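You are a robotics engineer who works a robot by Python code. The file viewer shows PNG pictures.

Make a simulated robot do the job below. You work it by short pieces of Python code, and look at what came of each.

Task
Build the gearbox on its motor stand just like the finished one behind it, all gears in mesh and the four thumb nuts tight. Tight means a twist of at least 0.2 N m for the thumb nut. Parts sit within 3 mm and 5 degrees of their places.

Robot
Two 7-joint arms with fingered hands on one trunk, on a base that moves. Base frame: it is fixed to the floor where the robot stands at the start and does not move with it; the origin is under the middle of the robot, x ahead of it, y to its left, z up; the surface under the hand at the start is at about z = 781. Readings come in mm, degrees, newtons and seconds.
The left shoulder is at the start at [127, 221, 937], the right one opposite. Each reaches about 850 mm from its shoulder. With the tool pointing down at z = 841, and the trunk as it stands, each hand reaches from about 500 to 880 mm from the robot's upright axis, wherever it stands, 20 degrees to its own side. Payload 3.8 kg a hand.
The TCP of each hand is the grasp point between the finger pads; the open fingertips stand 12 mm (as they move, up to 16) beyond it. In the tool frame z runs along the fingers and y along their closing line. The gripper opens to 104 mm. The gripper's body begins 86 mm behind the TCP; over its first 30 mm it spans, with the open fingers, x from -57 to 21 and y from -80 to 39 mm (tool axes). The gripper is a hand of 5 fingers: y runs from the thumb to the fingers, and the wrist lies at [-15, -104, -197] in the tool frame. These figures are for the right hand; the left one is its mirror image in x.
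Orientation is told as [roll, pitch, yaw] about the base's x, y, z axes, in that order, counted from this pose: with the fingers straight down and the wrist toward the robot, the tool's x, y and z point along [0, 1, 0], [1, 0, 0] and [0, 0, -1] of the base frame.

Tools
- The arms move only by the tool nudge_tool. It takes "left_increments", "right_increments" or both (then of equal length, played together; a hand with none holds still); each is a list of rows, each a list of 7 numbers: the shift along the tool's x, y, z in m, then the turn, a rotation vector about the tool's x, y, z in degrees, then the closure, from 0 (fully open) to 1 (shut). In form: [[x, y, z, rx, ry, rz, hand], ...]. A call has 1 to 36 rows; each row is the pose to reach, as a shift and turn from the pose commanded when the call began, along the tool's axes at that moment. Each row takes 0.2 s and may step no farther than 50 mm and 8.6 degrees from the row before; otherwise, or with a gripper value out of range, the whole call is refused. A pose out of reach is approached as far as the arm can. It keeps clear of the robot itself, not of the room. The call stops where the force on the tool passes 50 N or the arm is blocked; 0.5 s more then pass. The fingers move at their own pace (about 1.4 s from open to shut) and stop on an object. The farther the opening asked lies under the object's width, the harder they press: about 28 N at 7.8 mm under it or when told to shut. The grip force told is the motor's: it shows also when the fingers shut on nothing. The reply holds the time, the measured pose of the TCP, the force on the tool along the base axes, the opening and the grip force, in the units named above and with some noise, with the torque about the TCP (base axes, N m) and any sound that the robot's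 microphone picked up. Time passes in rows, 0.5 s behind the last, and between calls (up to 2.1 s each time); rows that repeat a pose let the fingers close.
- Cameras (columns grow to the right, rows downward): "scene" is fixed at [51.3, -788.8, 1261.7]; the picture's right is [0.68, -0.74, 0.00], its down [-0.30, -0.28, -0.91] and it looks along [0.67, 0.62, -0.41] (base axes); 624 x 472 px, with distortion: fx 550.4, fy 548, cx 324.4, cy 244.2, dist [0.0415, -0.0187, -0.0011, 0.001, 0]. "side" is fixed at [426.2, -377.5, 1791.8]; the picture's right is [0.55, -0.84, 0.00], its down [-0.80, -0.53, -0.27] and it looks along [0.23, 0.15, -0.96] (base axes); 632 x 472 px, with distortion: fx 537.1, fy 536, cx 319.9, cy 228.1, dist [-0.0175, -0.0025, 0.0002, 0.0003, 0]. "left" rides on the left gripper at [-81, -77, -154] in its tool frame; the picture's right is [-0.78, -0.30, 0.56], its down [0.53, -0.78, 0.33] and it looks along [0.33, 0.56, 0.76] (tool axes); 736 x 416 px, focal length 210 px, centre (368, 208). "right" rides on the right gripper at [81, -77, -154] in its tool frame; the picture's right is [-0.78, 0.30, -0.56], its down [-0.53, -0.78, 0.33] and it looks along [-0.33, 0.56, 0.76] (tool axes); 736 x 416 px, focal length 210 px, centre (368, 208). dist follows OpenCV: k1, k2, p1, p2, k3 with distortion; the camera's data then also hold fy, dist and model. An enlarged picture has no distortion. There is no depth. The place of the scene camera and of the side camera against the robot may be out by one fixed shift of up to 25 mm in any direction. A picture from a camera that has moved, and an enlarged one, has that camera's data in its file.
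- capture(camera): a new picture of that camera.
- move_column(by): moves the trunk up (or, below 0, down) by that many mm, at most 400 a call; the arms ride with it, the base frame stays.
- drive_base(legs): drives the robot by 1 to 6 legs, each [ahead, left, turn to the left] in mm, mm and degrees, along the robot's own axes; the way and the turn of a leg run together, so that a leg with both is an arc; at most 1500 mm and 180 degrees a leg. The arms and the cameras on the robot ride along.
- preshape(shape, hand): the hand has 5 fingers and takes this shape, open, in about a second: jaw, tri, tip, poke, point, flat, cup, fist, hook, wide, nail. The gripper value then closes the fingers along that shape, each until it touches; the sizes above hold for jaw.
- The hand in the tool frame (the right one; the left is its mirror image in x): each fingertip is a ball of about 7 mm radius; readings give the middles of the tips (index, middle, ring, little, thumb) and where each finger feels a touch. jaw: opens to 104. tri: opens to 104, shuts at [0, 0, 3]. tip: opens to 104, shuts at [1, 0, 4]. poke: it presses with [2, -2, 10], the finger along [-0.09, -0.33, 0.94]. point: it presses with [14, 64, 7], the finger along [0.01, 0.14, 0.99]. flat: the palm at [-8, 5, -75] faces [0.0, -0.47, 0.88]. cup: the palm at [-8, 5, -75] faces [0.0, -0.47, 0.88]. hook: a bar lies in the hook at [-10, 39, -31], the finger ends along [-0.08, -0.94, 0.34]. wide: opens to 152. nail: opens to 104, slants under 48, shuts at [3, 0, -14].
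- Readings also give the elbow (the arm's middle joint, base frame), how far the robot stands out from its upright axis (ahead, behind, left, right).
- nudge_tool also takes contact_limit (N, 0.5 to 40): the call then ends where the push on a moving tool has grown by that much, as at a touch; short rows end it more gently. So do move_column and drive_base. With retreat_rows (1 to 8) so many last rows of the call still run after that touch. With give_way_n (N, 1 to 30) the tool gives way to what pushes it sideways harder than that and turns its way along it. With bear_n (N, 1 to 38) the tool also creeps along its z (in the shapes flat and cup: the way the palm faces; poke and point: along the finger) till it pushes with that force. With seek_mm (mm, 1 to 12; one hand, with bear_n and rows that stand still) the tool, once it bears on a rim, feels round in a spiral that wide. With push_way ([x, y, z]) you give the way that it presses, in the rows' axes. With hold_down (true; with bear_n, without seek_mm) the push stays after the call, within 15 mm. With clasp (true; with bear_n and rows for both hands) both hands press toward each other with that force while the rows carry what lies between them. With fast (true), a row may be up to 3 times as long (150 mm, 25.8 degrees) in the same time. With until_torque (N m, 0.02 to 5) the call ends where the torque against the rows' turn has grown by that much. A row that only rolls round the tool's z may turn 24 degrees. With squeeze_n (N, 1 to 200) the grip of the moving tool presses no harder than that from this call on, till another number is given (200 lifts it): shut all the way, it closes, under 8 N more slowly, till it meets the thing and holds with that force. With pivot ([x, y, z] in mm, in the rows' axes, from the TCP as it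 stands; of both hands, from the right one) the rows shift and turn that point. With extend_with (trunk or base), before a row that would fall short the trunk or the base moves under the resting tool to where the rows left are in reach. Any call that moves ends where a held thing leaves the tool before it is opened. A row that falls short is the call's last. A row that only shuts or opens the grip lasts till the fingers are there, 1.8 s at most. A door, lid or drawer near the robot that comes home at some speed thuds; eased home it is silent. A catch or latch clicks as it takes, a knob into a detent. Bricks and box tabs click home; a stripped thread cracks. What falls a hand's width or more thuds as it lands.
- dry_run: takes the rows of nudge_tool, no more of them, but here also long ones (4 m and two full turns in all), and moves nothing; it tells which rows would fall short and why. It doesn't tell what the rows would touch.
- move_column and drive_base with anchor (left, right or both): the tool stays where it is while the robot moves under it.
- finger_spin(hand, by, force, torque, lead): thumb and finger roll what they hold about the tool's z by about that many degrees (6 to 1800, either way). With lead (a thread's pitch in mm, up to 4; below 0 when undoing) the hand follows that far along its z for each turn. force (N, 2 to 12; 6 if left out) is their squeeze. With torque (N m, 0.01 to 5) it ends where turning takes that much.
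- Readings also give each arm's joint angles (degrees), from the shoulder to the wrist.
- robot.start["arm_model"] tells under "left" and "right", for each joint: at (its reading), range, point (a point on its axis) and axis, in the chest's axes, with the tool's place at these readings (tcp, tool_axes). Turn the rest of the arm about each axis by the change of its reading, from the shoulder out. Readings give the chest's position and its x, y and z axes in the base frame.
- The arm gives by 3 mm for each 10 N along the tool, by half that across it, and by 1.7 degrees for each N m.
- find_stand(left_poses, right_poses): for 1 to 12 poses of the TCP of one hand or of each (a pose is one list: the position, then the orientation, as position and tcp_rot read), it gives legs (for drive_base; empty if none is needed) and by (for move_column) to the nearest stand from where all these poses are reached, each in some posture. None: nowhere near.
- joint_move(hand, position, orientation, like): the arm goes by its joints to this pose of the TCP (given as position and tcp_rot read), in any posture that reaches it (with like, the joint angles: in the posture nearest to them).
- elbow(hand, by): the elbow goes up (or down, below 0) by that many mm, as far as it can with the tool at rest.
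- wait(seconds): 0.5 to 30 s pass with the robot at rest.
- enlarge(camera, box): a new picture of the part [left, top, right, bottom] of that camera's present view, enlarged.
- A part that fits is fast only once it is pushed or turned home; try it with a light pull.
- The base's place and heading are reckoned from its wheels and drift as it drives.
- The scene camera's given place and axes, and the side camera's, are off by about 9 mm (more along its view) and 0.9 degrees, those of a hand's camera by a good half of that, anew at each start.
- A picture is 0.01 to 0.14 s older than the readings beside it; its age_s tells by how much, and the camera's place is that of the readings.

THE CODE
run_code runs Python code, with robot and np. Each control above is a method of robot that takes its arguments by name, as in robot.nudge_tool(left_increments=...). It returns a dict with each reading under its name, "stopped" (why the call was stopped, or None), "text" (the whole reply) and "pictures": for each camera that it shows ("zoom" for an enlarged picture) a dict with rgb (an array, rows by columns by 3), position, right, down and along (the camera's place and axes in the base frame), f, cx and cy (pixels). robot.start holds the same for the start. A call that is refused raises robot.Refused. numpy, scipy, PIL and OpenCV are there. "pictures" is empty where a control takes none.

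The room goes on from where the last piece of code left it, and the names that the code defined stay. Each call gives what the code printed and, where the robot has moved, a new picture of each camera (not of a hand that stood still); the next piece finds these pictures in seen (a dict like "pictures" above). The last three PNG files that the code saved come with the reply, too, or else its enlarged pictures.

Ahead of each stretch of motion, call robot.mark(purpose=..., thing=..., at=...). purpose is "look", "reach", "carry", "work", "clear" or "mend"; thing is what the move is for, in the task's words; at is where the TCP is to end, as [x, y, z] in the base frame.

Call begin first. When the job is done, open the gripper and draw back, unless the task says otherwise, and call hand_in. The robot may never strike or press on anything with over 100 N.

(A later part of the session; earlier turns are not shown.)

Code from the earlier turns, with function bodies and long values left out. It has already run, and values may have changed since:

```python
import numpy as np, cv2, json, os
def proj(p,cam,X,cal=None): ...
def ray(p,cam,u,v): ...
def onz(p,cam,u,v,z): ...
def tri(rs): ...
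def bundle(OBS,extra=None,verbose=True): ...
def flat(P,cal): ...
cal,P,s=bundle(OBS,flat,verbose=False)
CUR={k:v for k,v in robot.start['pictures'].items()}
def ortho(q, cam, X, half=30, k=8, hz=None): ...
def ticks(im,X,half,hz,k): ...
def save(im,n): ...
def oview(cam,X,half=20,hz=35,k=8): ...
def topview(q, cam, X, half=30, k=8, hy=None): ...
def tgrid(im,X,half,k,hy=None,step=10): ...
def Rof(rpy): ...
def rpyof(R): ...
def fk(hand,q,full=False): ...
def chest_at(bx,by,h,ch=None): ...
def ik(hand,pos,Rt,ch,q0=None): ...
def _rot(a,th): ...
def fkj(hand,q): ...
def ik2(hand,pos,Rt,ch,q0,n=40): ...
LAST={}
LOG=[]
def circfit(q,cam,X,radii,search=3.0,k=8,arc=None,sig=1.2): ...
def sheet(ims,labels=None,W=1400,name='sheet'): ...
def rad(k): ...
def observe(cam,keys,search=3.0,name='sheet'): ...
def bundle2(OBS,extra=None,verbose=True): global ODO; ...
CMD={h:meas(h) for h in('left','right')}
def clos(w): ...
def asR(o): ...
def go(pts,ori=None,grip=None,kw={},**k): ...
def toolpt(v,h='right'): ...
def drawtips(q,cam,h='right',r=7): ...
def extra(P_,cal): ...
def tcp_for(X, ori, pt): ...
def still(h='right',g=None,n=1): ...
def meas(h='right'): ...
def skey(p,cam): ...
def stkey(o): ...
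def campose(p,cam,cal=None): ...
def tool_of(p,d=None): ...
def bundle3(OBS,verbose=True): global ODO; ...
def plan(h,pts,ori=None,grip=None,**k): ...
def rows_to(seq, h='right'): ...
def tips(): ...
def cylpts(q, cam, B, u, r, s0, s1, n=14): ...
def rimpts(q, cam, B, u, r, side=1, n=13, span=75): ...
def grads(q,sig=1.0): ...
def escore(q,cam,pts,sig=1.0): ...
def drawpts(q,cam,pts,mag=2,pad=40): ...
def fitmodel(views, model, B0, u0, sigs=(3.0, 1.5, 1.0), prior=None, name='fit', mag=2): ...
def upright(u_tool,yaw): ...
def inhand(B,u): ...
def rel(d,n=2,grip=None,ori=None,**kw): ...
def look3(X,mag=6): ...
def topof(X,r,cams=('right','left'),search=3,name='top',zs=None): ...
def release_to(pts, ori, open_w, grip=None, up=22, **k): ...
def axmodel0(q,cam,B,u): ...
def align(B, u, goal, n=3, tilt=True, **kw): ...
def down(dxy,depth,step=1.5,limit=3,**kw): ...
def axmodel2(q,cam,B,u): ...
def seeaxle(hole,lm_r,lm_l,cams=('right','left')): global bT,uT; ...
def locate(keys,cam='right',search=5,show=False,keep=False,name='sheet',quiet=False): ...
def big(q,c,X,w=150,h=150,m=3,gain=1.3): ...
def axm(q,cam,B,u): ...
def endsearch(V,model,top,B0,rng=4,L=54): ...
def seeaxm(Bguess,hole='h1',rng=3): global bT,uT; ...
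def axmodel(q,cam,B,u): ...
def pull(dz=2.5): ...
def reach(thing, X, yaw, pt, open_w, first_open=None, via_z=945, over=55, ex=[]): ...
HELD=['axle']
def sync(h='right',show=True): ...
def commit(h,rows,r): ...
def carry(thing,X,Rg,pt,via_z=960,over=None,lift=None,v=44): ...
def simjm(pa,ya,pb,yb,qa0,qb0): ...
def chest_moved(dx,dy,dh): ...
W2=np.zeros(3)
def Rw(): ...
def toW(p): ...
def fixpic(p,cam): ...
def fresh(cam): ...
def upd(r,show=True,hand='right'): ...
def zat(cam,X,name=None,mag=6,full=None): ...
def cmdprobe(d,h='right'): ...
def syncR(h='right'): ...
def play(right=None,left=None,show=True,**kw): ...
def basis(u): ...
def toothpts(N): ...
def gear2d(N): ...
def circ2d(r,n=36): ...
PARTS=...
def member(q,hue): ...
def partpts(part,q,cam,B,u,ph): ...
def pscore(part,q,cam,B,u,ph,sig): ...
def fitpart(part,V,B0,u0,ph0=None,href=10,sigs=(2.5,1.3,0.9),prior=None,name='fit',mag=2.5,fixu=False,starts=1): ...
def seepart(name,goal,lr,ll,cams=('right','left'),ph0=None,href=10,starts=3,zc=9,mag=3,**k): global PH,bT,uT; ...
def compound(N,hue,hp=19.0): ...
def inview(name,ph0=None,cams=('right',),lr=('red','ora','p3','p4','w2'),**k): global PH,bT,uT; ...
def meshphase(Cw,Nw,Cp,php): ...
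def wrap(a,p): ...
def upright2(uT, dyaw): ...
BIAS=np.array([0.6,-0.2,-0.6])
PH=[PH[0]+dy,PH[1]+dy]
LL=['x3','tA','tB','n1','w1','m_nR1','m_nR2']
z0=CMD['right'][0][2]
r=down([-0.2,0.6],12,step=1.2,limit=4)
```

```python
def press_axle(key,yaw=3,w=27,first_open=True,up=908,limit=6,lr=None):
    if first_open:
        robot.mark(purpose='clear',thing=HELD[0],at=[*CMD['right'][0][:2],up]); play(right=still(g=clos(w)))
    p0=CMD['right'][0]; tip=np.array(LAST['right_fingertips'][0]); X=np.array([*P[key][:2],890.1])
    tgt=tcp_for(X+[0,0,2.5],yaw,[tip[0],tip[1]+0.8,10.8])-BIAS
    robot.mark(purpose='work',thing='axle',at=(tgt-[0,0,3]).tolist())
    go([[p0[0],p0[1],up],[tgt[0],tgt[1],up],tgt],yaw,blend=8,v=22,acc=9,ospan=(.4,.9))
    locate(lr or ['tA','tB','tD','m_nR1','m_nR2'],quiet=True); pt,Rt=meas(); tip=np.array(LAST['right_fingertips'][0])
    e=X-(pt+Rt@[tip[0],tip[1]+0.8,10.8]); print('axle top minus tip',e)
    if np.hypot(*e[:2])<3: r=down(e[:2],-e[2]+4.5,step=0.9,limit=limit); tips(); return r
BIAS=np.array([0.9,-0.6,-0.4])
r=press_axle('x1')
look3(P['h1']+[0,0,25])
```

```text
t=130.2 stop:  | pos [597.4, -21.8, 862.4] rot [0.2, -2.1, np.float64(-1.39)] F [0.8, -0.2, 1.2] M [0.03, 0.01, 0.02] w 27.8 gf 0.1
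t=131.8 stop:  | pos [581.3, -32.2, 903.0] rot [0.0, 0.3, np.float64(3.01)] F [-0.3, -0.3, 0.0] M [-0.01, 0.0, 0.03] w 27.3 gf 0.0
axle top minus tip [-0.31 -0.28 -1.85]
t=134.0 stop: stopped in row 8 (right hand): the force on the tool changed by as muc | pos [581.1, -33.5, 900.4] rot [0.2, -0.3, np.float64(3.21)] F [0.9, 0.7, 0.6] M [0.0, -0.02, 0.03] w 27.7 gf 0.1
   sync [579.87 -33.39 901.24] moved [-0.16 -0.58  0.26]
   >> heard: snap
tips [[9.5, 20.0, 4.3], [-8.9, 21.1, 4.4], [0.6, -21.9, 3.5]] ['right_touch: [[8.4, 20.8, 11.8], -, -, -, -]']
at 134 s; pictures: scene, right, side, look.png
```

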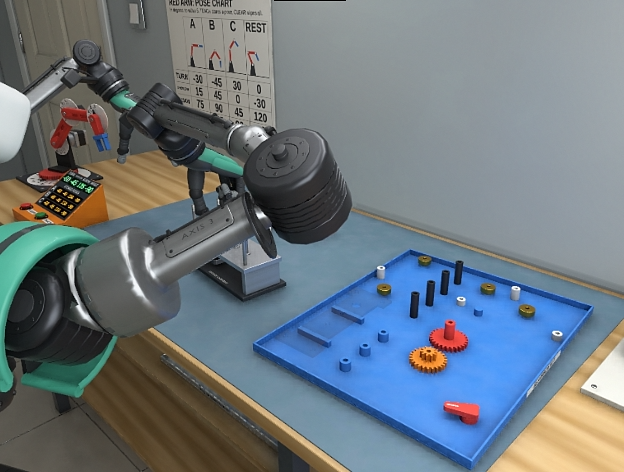

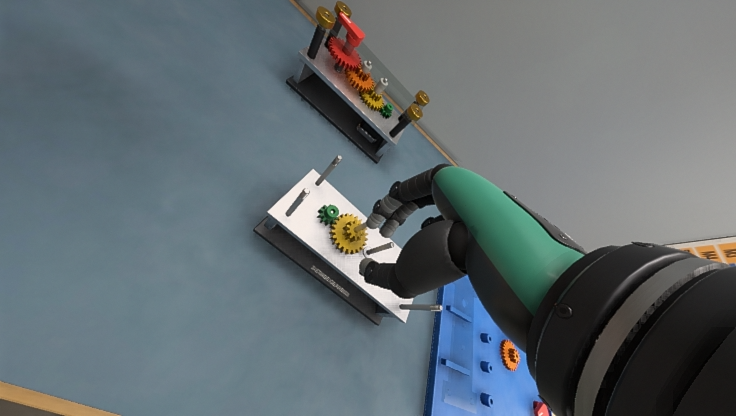

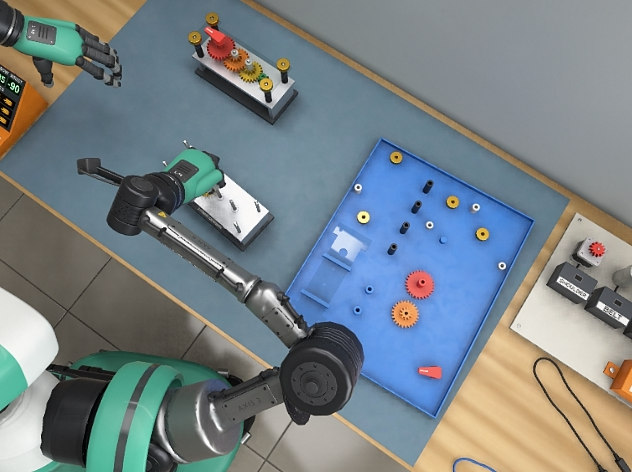

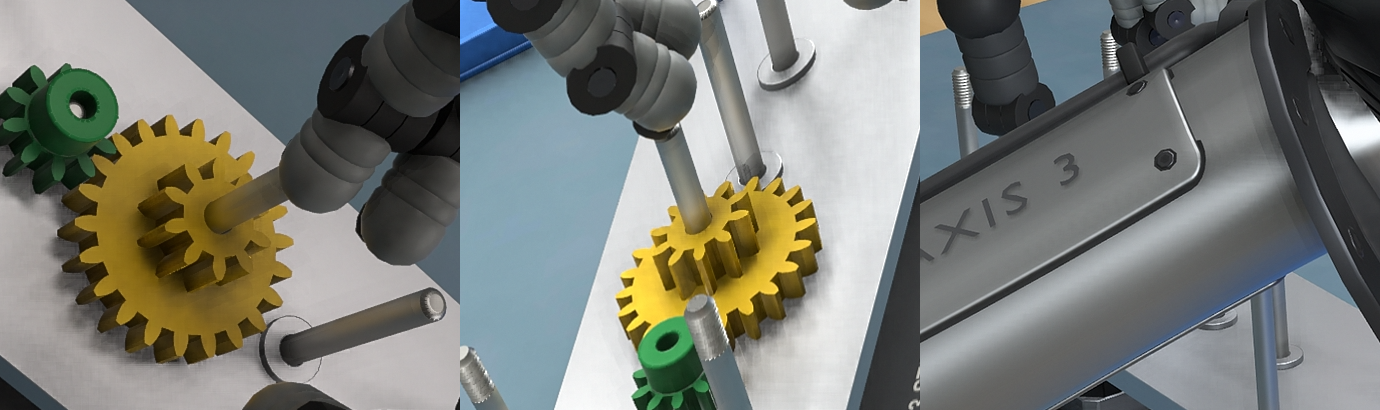

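```python
def tube(h,ro=7.0,ri=3.3): return dict(hue=None,layers=[(circ2d(ri,24),h,'top',None),(circ2d(ro-.05),h-.1,'top',None),(circ2d(ro-.05),0.1,'near',None)],sides=[(ro,1,h-1)],N=[])
print([ (k,P[k]) for k in('w1','w2','w3','w4','p1','p2','p3','p4','n1','n2','n3','n4')])
PARTS['short']=tube(10.0); PARTS['tall']=tube(20.1); PARTS['post']=tube(42.5,6.5,3.35)
BIAS=np.array([0.4,-0.6,-0.3]); PS=np.array([-0.3,0.0,0])
r=reach('short spacer',[*P['w2'][:2],801.0],[0,1.5,3],PS,24)
locate(['n2','w1','p4','p3','w2','n1','red','p2'],show=True)
pt,Rt=meas(); print('in tool',Rt.T@(P['w2']-pt), r['right_joint angles'])
save(zat('right',P['w2'])['rgb'],'t1')
```

```text
[('w1', array([ 766.29, -254.09,  806.04])), ('w2', array([ 780.7 , -408.03,  795.93])), ('w3', array([ 857.38, -464.07,  805.93])), ('w4', array([ 786.86, -562.19,  795.82])), ('p1', array([ 840.89, -366.32,  828.07])), ('p2', array([ 792.89, -368.55,  828.07])), ('p3', array([ 744.88, -370.8 ,  828.11])), ('p4', array([ 696.84, -372.97,  828.1 ])), ('n1', array([ 864.13, -282.56,  799.03])), ('n2', array([ 723.39, -293.97,  799.02])), ('n3', array([ 844.92, -421.97,  798.99])), ('n4', array([ 820.13, -501.21,  798.94]))]
t=138.0 stop:  | pos [781.6, -406.6, 800.6] rot [-0.1, 1.5, np.float64(2.81)] F [0.7, -0.3, -1.1] M [0.02, 0.02, 0.0] w 25.3 gf 0.0
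tips [[9.0, 18.7, 3.4], [-9.5, 19.6, 4.8], [0.7, -20.1, 3.2]] []
elbow [371.0, -483.9, 924.1]
right corr [ 1.19 -0.63 -0.48  0.03  0.07 -0.03] n 7 dropped [] rms 0.45 | true [ 781.53 -407.5   800.8 ] [-0.14  1.46  2.73] minus cmd [ 1.25 -0.37 -0.5 ]
in tool [-0.48 -0.73  4.89] [-11.1, 85.5, 49.7, 84.2, 76.8, -69.0, 13.2]
at 138 s; pictures: scene, right, side, sheet.png, t1.png
```

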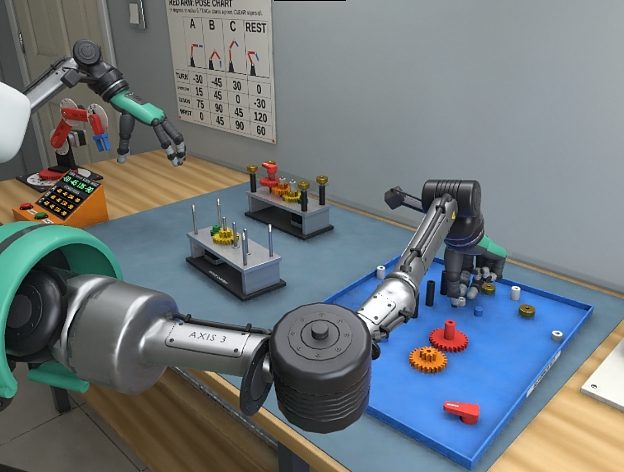

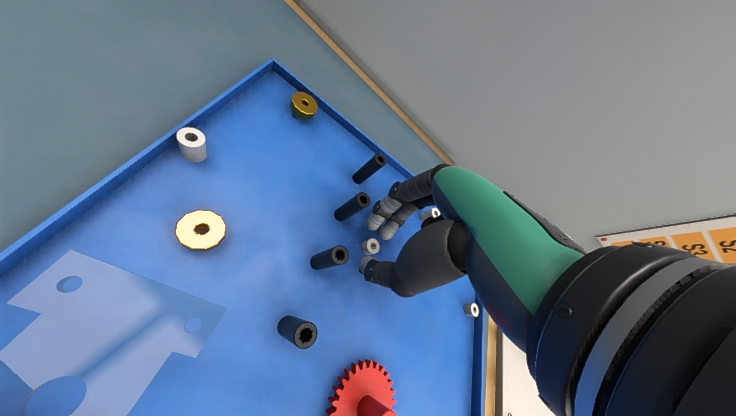

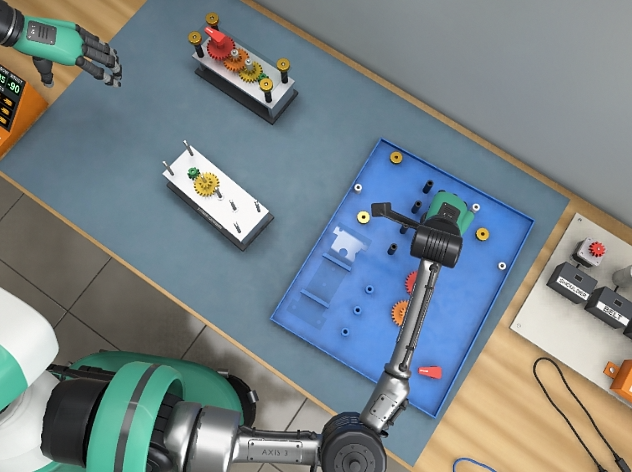

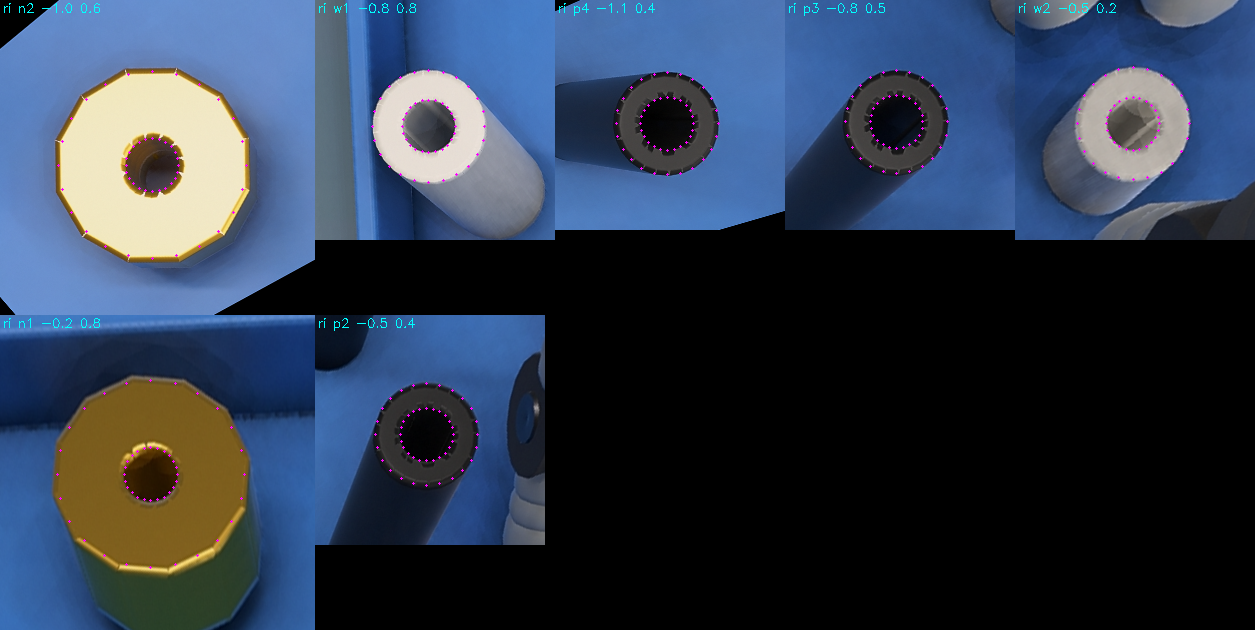

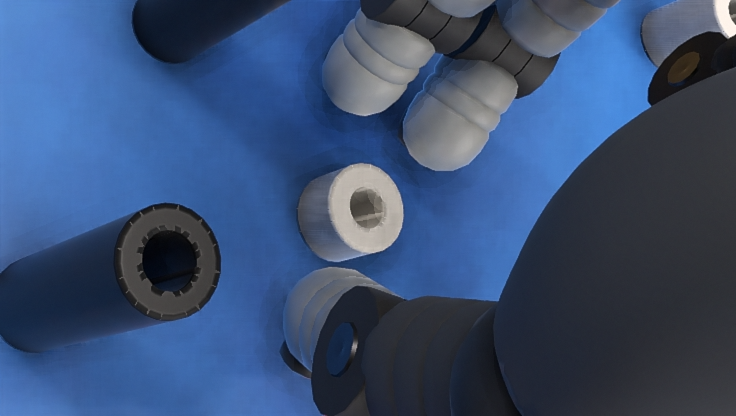

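```python
r=down([-0.4,-0.1],4.8,step=0.8,limit=2); tips()
locate(['n2','w1','p4','p3','n1','p2'])
r=play(right=still(g=1.0),squeeze_n=5); tips()
locate(['n2','w1','p4','p3','n1','p2']); fresh('scene')
save(np.hstack([big(zat('right',P['w2']),'right',P['w2']-[0,0,3],120,120,2.5,1),big(zat('scene',P['w2']),'scene',P['w2'],100,100,3,1)]),'t1')
```

```text
t=140.6 stop: stopped in row 6 (right hand): the force on the tool changed by as muc | pos [780.6, -406.8, 798.4] rot [0.0, 1.3, np.float64(2.81)] F [0.2, -0.1, 2.7] M [0.04, -0.04, -0.02] w 23.4 gf 0.1
   sync [ 779.93 -407.19  798.14] moved [ 0.05  0.04 -0.49]
tips [[9.1, 17.8, 5.3], [-9.5, 19.6, 4.8], [0.7, -20.1, 3.2]] ['right_touch: [[9.5, 18.7, 11.5], -, -, -, -]']
right corr [-0.12  0.4  -0.68  0.02  0.09  0.05] n 6 dropped [] rms 0.34 | true [ 781.19 -407.57  798.04] [-0.07  1.28  2.72] minus cmd [ 1.26 -0.38 -0.1 ]
t=142.1 stop:  | pos [780.1, -408.4, 797.2] rot [-0.1, 1.4, np.float64(2.81)] F [0.4, 0.3, 0.7] M [-0.01, -0.01, -0.04] w 6.6 gf 3.3
tips [[8.3, 8.2, 3.8], [-8.8, 9.6, 4.2], [1.5, -12.7, 3.1]] ['right_mean force: [0.73, 0.31, 1.94]', 'right_touch: [[4.0, 7.0, 8.1], [-6.7, 4.6, 4.0], -, -, [-1.2, -6.3, 2.1]]']
right corr [ 0.44  0.08 -0.71  0.01  0.04 -0.07] n 6 dropped [] rms 0.37 | true [ 780.83 -407.67  797.28] [-0.14  1.44  2.73] minus cmd [ 0.9  -0.49 -0.85]
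right origin 236 91 mag 2.5
scene origin 213 136 mag 3
at 142 s; pictures: scene, right, side, t1.png
```

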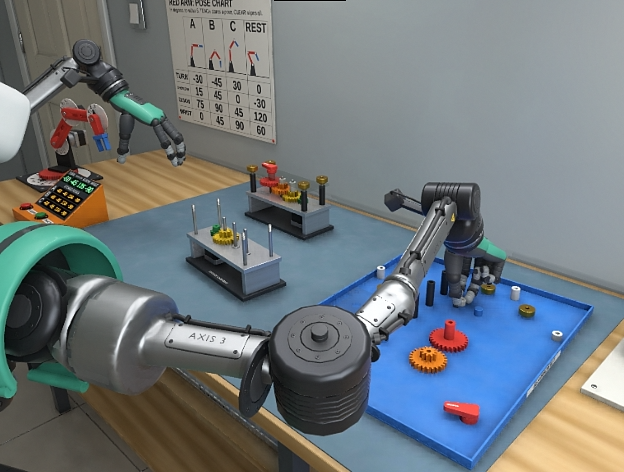

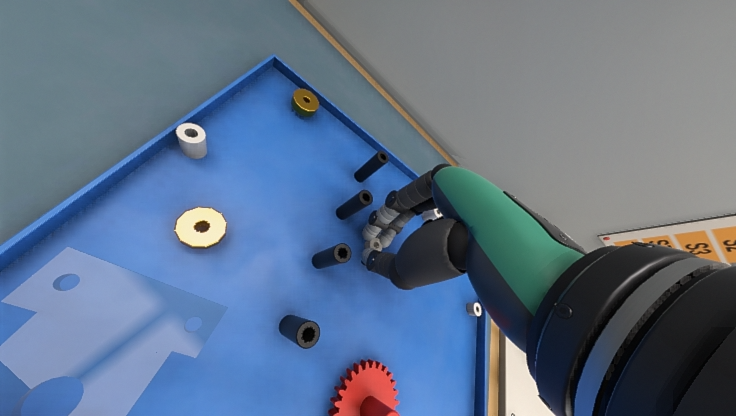

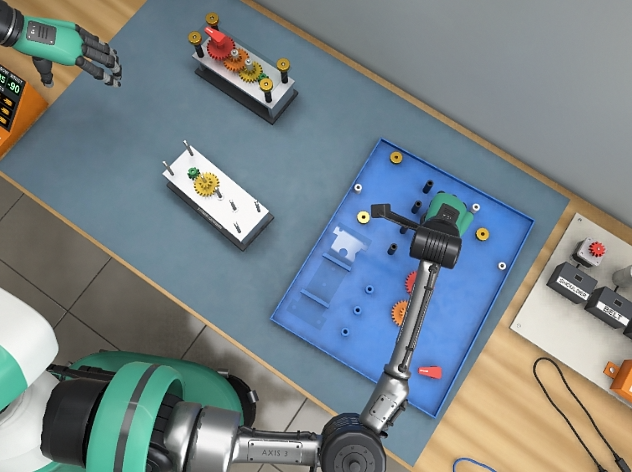

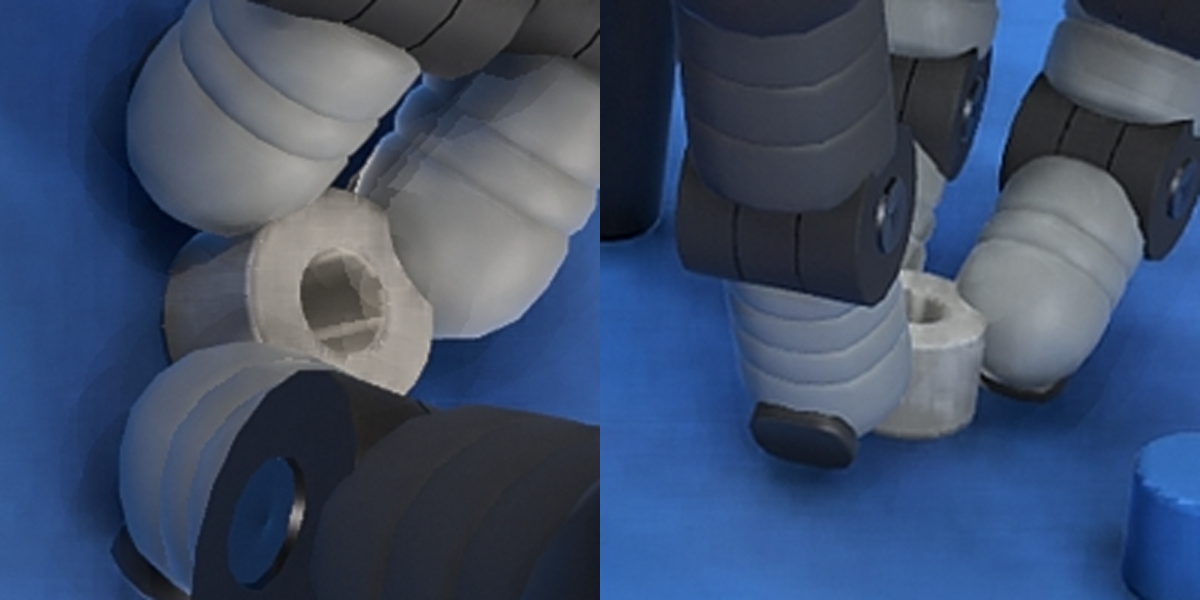

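```python
robot.mark(purpose='carry',thing='short spacer',at=[598,-57,905])
r=go([CMD['right'][0]+[0,0,20]],v=10,acc=6); tips()
bT=np.array([-0.5,-0.3,11.4]); uT=np.array([0,0,-1.])
def tubeview(name,cams,lr,ll=None,goal=None,h=10,**k):
    global bT,uT
    locate(lr,quiet=goal is None)
    for c in cams:
        if c=='left': locate(ll,cam='left',search=3,quiet=True)
        elif c!='right': fresh(c)
    pt,Rt=meas(); Bp=pt+Rt@bT; up=Rt@uT
    V=[(zat(c,Bp+up*h/2),c) for c in cams]
    B,u,_=fitpart(PARTS[name],V,Bp,up,href=h*.7,mag=k.pop('mag',4),**k); bT,uT=inhand(B,u)
    print('B',B if goal is None else B-goal,'u',u*100,'tool',bT,uT*100); return B,u
B,u=tubeview('short',('right','scene'),['n2','w1','p4','p3','n1','p2'],starts=5)
```

```text
t=143.3 stop:  | pos [780.4, -407.3, 817.6] rot [-0.1, 1.4, np.float64(2.81)] F [0.3, -0.2, 0.0] M [0.01, 0.04, -0.02] w 6.0 gf 3.1
tips [[9.3, 7.3, 4.6], [-8.8, 9.6, 4.2], [-0.2, -12.8, 3.1]] ['right_touch: [[2.7, 4.3, 3.2], [-6.4, 5.2, 4.0], -, -, [-1.7, -7.9, 3.0]]']
scores [np.float64(407.2), np.float64(404.8), np.float64(399.5), np.float64(398.8), np.float64(377.2)]
B [ 780.39 -408.61  806.05] u [ 3.3  -3.46 99.89] tool [-0.99 -0.33 11.61] [ -3.84   0.66 -99.92]
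at 143 s; pictures: scene, right, side, fit.png
```

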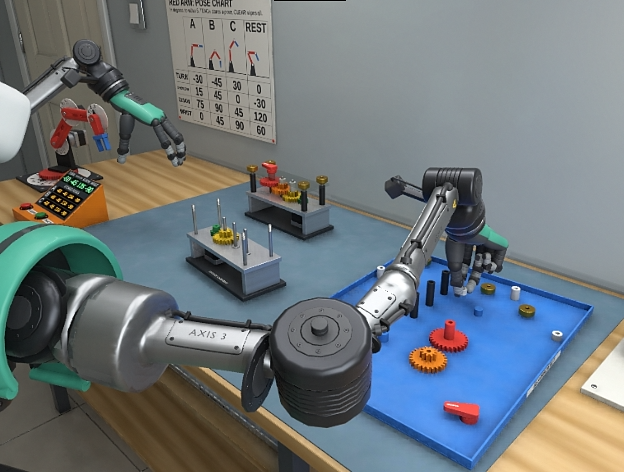

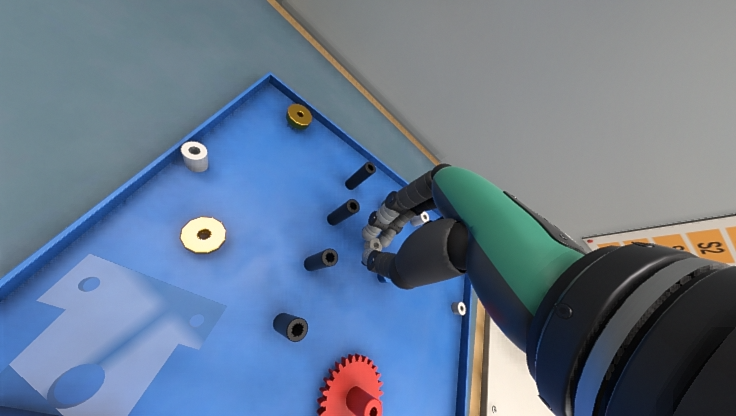

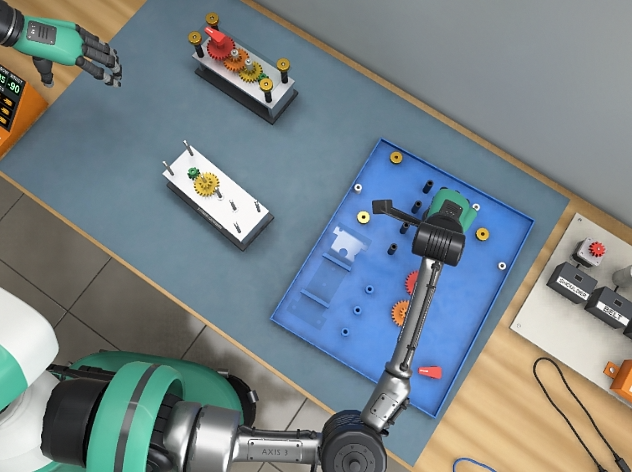

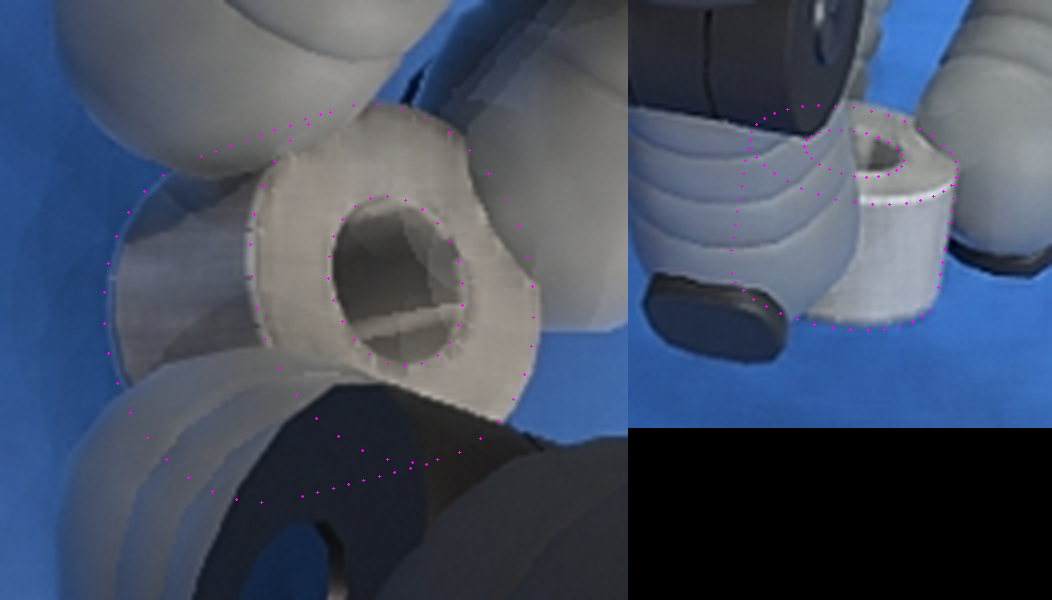

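```python
PARTS['short']=tube(9.6); PARTS['tall']=tube(19.6)
bT=np.array([-1.1,-0.3,11.3]); uT=np.array([-0.02,0.0,-1.]); uT/=np.linalg.norm(uT)
BIAS=np.array([0.9,0.0,-0.2])
r=carry('short spacer',[*P['h2'][:2],890.2+3.0],upright2(uT,0),bT,via_z=945,lift=890)
LR=['x1','tA','tB','tD','m_nR1','m_nR2','m_nL2','h3']; LL=['x1','tA','tB','n1','w1','m_nR1','m_nR2']
AXY={'x1':np.array([602.4,-23.55,890.1]),'x2':np.array([597.9,-57.2,890.2]),'x3':np.array([593.4,-93.0,890.2])}; P.update(AXY)
B,u=tubeview('short',('right','left'),LR,LL,goal=P['x2'],starts=5)
```

```text
t=147.2 stop:  | pos [597.2, -56.1, 903.7] rot [-1.2, 0.2, np.float64(3.21)] F [0.6, -0.9, 0.0] M [0.01, -0.01, 0.0] w 3.3 gf 2.8
tips [[9.2, 5.6, 3.1], [-9.4, 6.6, 3.8], [-1.6, -9.8, 2.2]] ['right_touch: [[5.4, 2.8, 4.0], [-4.4, 2.7, 2.9], -, -, [-1.6, -6.9, 2.9]]']
right corr [-0.69 -0.32 -0.12  0.02 -0.02 -0.11] n 6 dropped ['x1'] rms 0.30 | true [597.5  -56.22 903.49] [-1.19  0.22  3.08] minus cmd [ 0.2  -0.39 -1.18]
scores [np.float64(355.3), np.float64(354.0), np.float64(338.8), np.float64(335.8), np.float64(304.5)]
B [-1.49  0.96  1.84] u [ 4.83  5.71 99.72] tool [ 0.27 -1.04 11.45] [  3.37   4.74 -99.83]
at 147 s; pictures: scene, right, side, fit.png
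```

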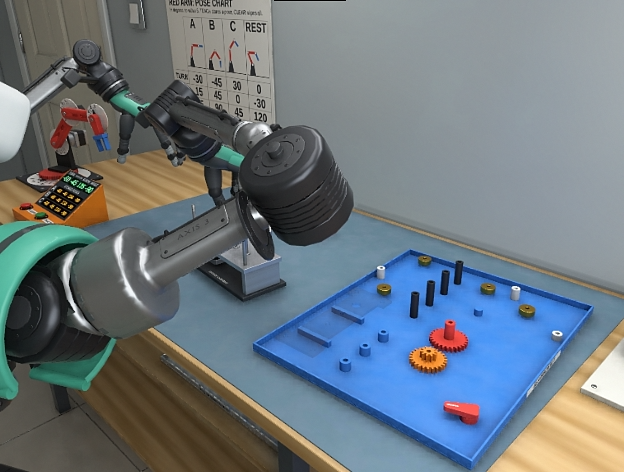

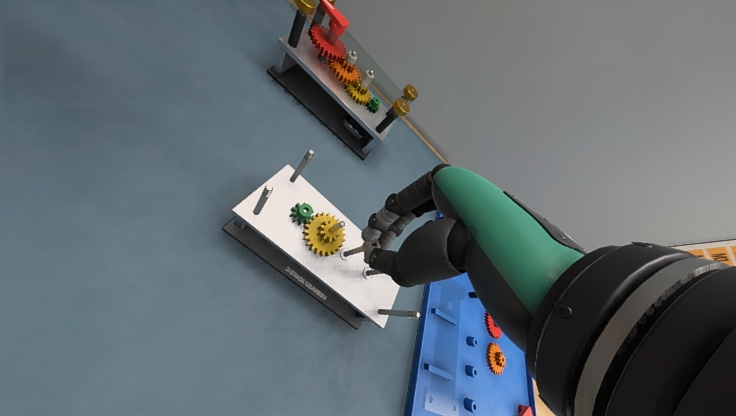

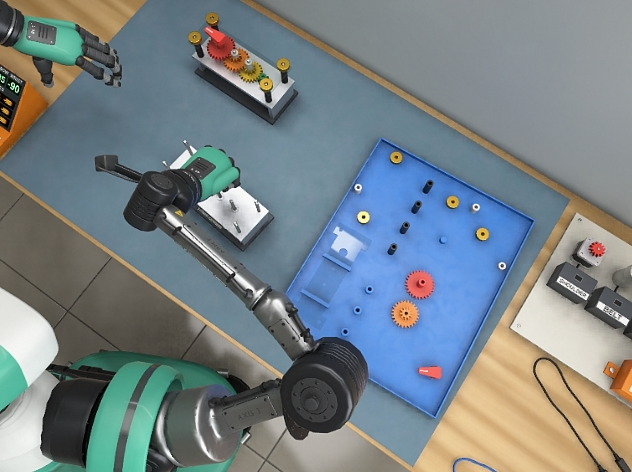

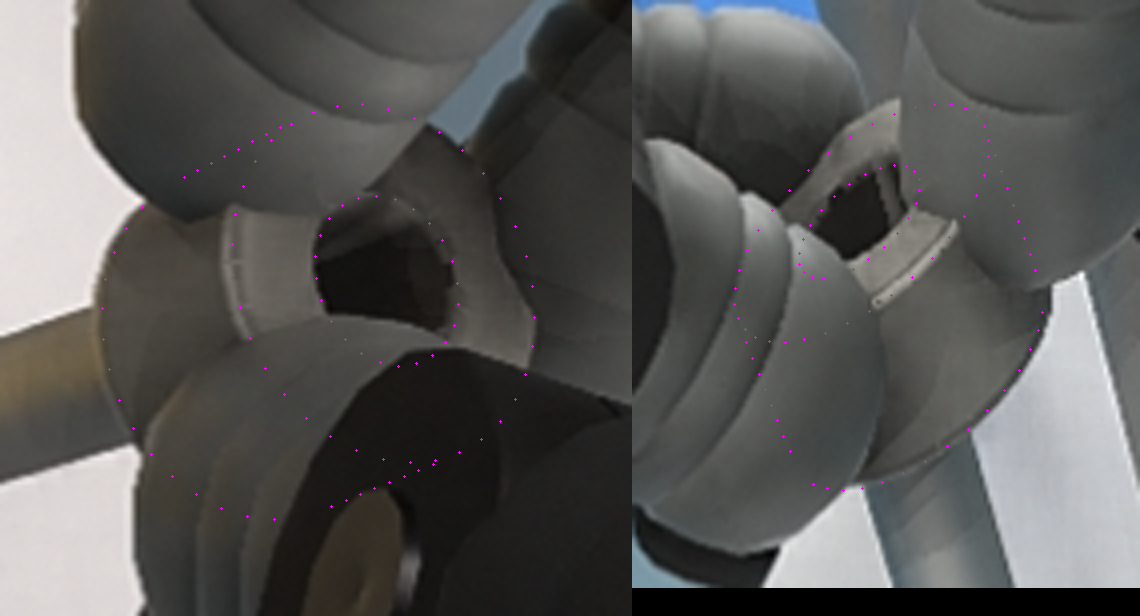

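```python
r=align(B,u*[.7,.7,1],P['x2']+[0,0,1.3],n=3); tips()
B,u=tubeview('short',('right','left'),LR[1:],LL,goal=P['x2'],starts=4)
```

```text
t=148.3 stop:  | pos [598.2, -57.1, 901.5] rot [1.0, -2.3, np.float64(3.11)] F [0.0, -0.4, -0.1] M [0.02, -0.02, -0.01] w 2.9 gf 3.4
tips [[7.9, 4.7, 4.7], [-9.4, 6.6, 3.8], [0.7, -9.9, 2.8]] ['right_touch: [[5.5, 3.3, 4.1], [-4.3, 3.2, 2.7], -, -, [0.0, -7.4, 2.4]]']
right corr [ 1.27  0.55  0.45 -0.03  0.1  -0.06] n 6 dropped [] rms 0.46 | true [598.76 -57.43 902.7 ] [ 1.03 -2.26  3.07] minus cmd [ 0.36 -0.19 -1.46]
scores [np.float64(341.1), np.float64(341.0), np.float64(340.9), np.float64(331.8)]
B [-0.02  1.01  1.9 ] u [-2.16  2.   99.96] tool [ 1.09 -1.22 10.58] [  3.9    1.9  -99.91]
at 148 s; pictures: scene, side, fit.png
```

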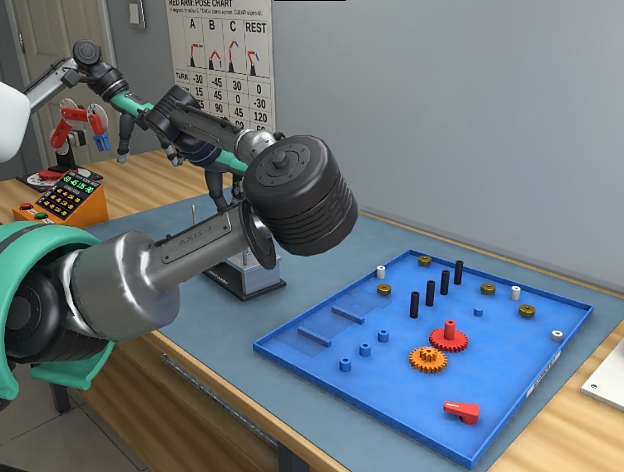

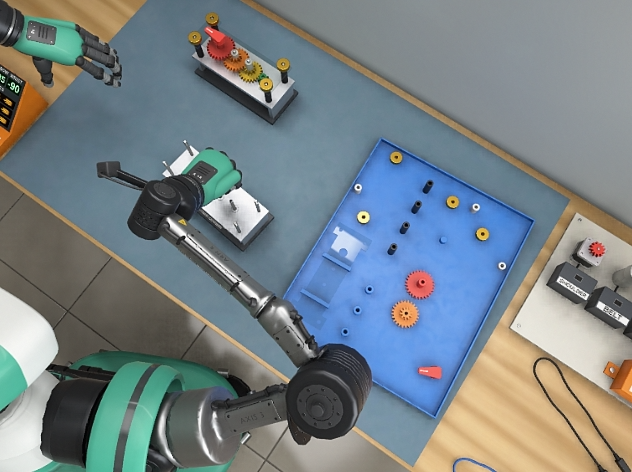

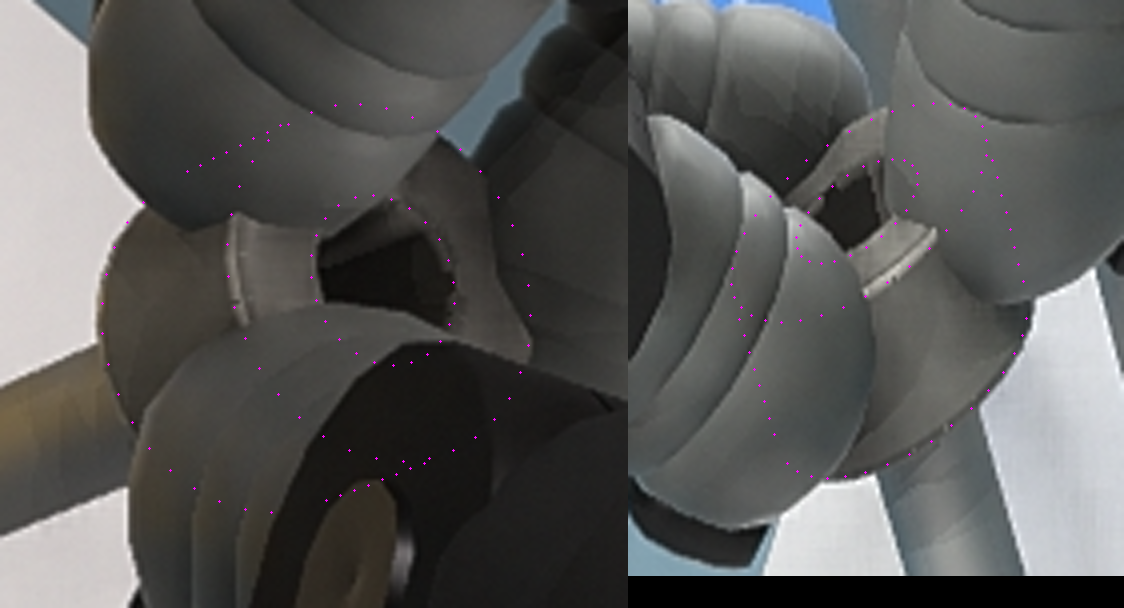

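```python
z0=CMD['right'][0][2]
r=down([-0.15,-0.7],7.0,step=1.0,limit=1.5); tips(); print('went down',z0-CMD['right'][0][2])
B,u=tubeview('short',('right','left'),LR[1:],LL,goal=P['x2'],starts=4)
```

```text
t=150.4 stop:  | pos [599.0, -57.9, 895.3] rot [1.0, -2.3, np.float64(3.11)] F [-0.3, 0.4, -0.2] M [-0.02, 0.0, 0.02] w 2.9 gf 3.8
tips [[7.7, 6.1, 4.2], [-9.4, 6.6, 3.8], [0.2, -9.7, 3.1]] ['right_touch: [[6.2, 3.4, 4.3], [-4.1, 2.0, 3.3], -, -, [-0.4, -6.8, 2.9]]']
went down 7.0
right corr [ 1.13  0.71 -0.14  0.04  0.01 -0.01] n 6 dropped [] rms 0.34 | true [598.85 -58.04 895.51] [ 1.07 -2.3   3.08] minus cmd [ 0.6  -0.1  -1.64]
scores [np.float64(350.3), np.float64(346.9), np.float64(344.6), np.float64(342.3)]
B [-0.25  0.67 -5.57] u [ 3.91 -0.61 99.92] tool [ 1.37 -1.55 10.85] [  1.04   7.88 -99.68]
at 150 s; pictures: scene, right, side, fit.png
```

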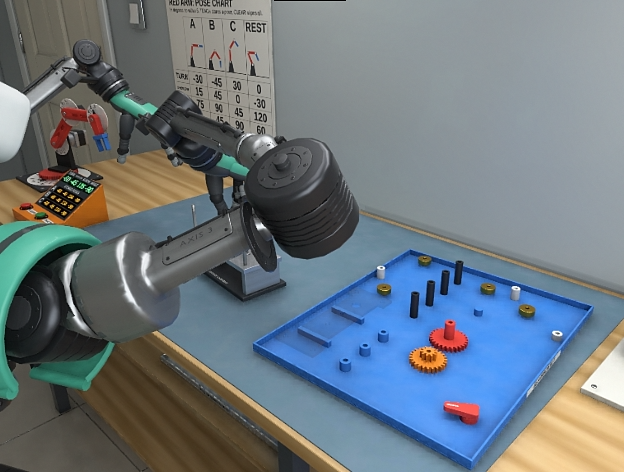

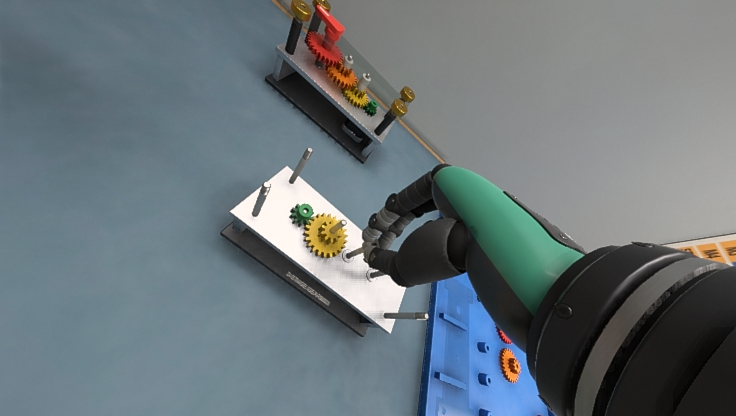

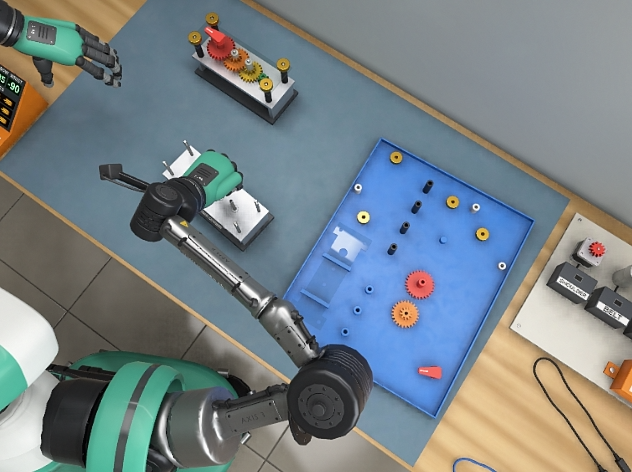

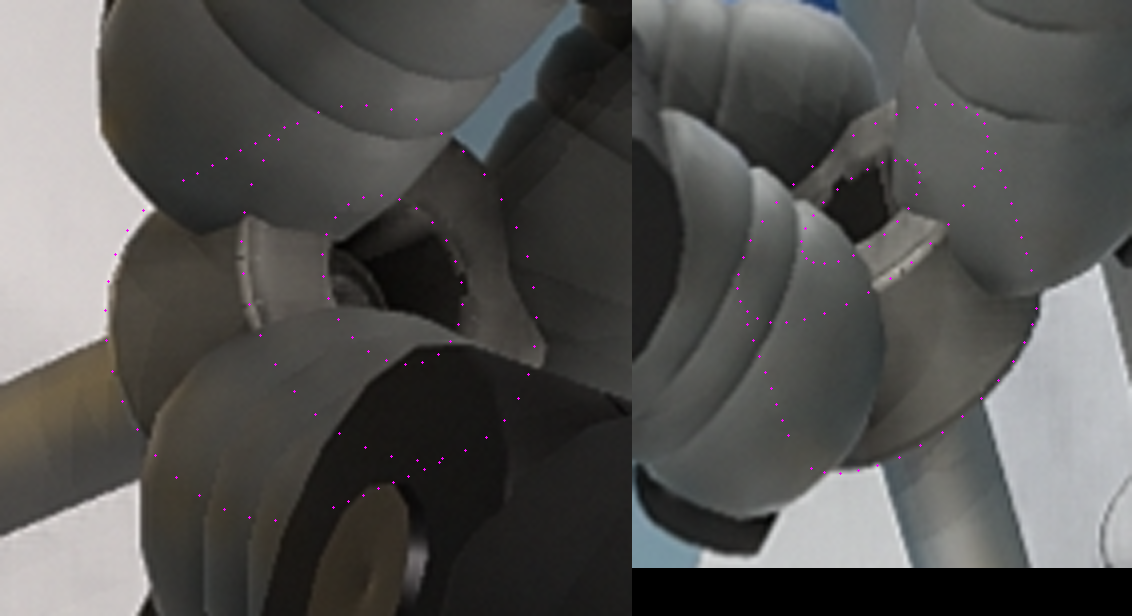

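```python
import inspect
print({k:(v['hue'],[(len(l[0]),l[1],l[2],l[3]) for l in v['layers']],v.get('sides'),v['N']) for k,v in PARTS.items()})
print(W2); print(LOG[-1])
for c in ('side','scene','left','right'): fresh(c)
save(np.hstack([CUR['side']['rgb'],CUR['scene']['rgb']]),'a')
save(np.vstack([CUR['left']['rgb'],CUR['right']['rgb']]),'b')
o,ims,lab=observe('side',['ora','red','w1','w3','w4','p1','p2','p3','p4','n1','n2','n3','n4'],3); sheet(ims,lab); print(lab)
```

```text
{'green': (68, [(24, 18.1, 'top', None), (36, 18.0, 'top', None), (120, 8.0, 'top', 0), (120, 0, 'near', 0)], [(7, 9, 17)], [10]), 'yel': (24, [(24, 19.0, 'top', None), (120, 19.0, 'top', 1), (264, 7.8, 'top', 0), (264, 0, 'near', 0)], None, [22, 10]), 'ora': (12, [(24, 19.0, 'top', None), (120, 19.0, 'top', 1), (288, 7.8, 'top', 0), (288, 0, 'near', 0)], None, [24, 10]), 'red': (178, [(24, 34.2, 'top', None), (36, 34.1, 'top', None), (312, 8.0, 'top', 0), (312, 0, 'near', 0)], [(7.5, 10, 33)], [26]), 'short': (None, [(24, 9.6, 'top', None), (36, 9.5, 'top', None), (36, 0.1, 'near', None)], [(7.0, 1, 8.6)], []), 'tall': (None, [(24, 19.6, 'top', None), (36, 19.5, 'top', None), (36, 0.1, 'near', None)], [(7.0, 1, 18.6)], []), 'post': (None, [(24, 42.5, 'top', None), (36, 42.4, 'top', None), (36, 0.1, 'near', None)], [(6.5, 1, 41.5)], [])}
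[-0.6  -2.1  -0.19]
clock: 150.4
left_position: [618.0, 240.7, 940.2]
left_tcp_rot: [-0.3, 0.0, -54.3]
left_force: [0.3, 0.1, 0.6]
left_moment: [-0.01, 0.01, -0.03]
left_gripper_width: 103.6
left_gripper_force: 0.1
left_shape: jaw
left_fingertips: [[-6.1, 58.1, 2.8], [10.5, 58.8, 4.0], [28.9, 60.0, -1.1], [43.1, 56.5, -19.5], [0.5, -58.6, 2.5]]
left_joint angles: [117.7, 13.0, -50.6, 50.6, 91.3, -95.0, -39.1]
left_elbow: [282.2, 339.1, 971.7]
right_position: [599.3, -56.0, 895.3]
right_tcp_rot: [1.0, -2.3, 3.3]
right_force: [-0.3, 0.4, -0.2]
right_moment: [-0.02, 0.0, 0.02]
right_gripper_width: 2.9
right_gripper_force: 3.8
right_shape: tri
right_fingertips: [[7.7, 6.1, 4.2], [-9.4, 6.6, 3.8], [-25.1, -5.9, -61.2], [-36.1, -7.2, -66.3], [0.2, -9.7, 3.1]]
right_touch: [[6.2, 3.4, 4.3], [-4.1, 2.0, 3.3], -, -, [-0.4, -6.8, 2.9]]
right_joint angles: [-9.0, 118.0, 58.4, 127.1, 82.5, -84.6, 81.8]
right_elbow: [421.3, -402.5, 1061.2]
right joints allow a turn about the tool's z of: [80.0, -190.0]
trunk travel left (down, up): [-51.0, 406.0]
robot x, y, heading: [21.9, -76.9, 25.0]
stands out: [742.0, 360.0, 344.0, 540.0]
chest position: [103.4, -39.3, 953.6]
chest axes: [[0.8243, 0.3866, -0.4135], [-0.4246, 0.9054, 0.0001], [0.3744, 0.1755, 0.9105]]
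['si ora 0.0 0.0', 'si red -0.1 0.0', 'si w1 -0.0 -0.1', 'si w3 -0.0 -0.1', 'si w4 0.0 -0.0', 'si p1 0.1 -0.0', 'si p2 -0.0 0.0', 'si p3 0.0 0.1', 'si p4 -0.0 0.0', 'si n1 0.1 -0.0', 'si n2 -0.1 0.0', 'si n3 -0.1 -0.0', 'si n4 -0.1 -0.1']
at 150 s; pictures: a.png, b.png, sheet.png
```

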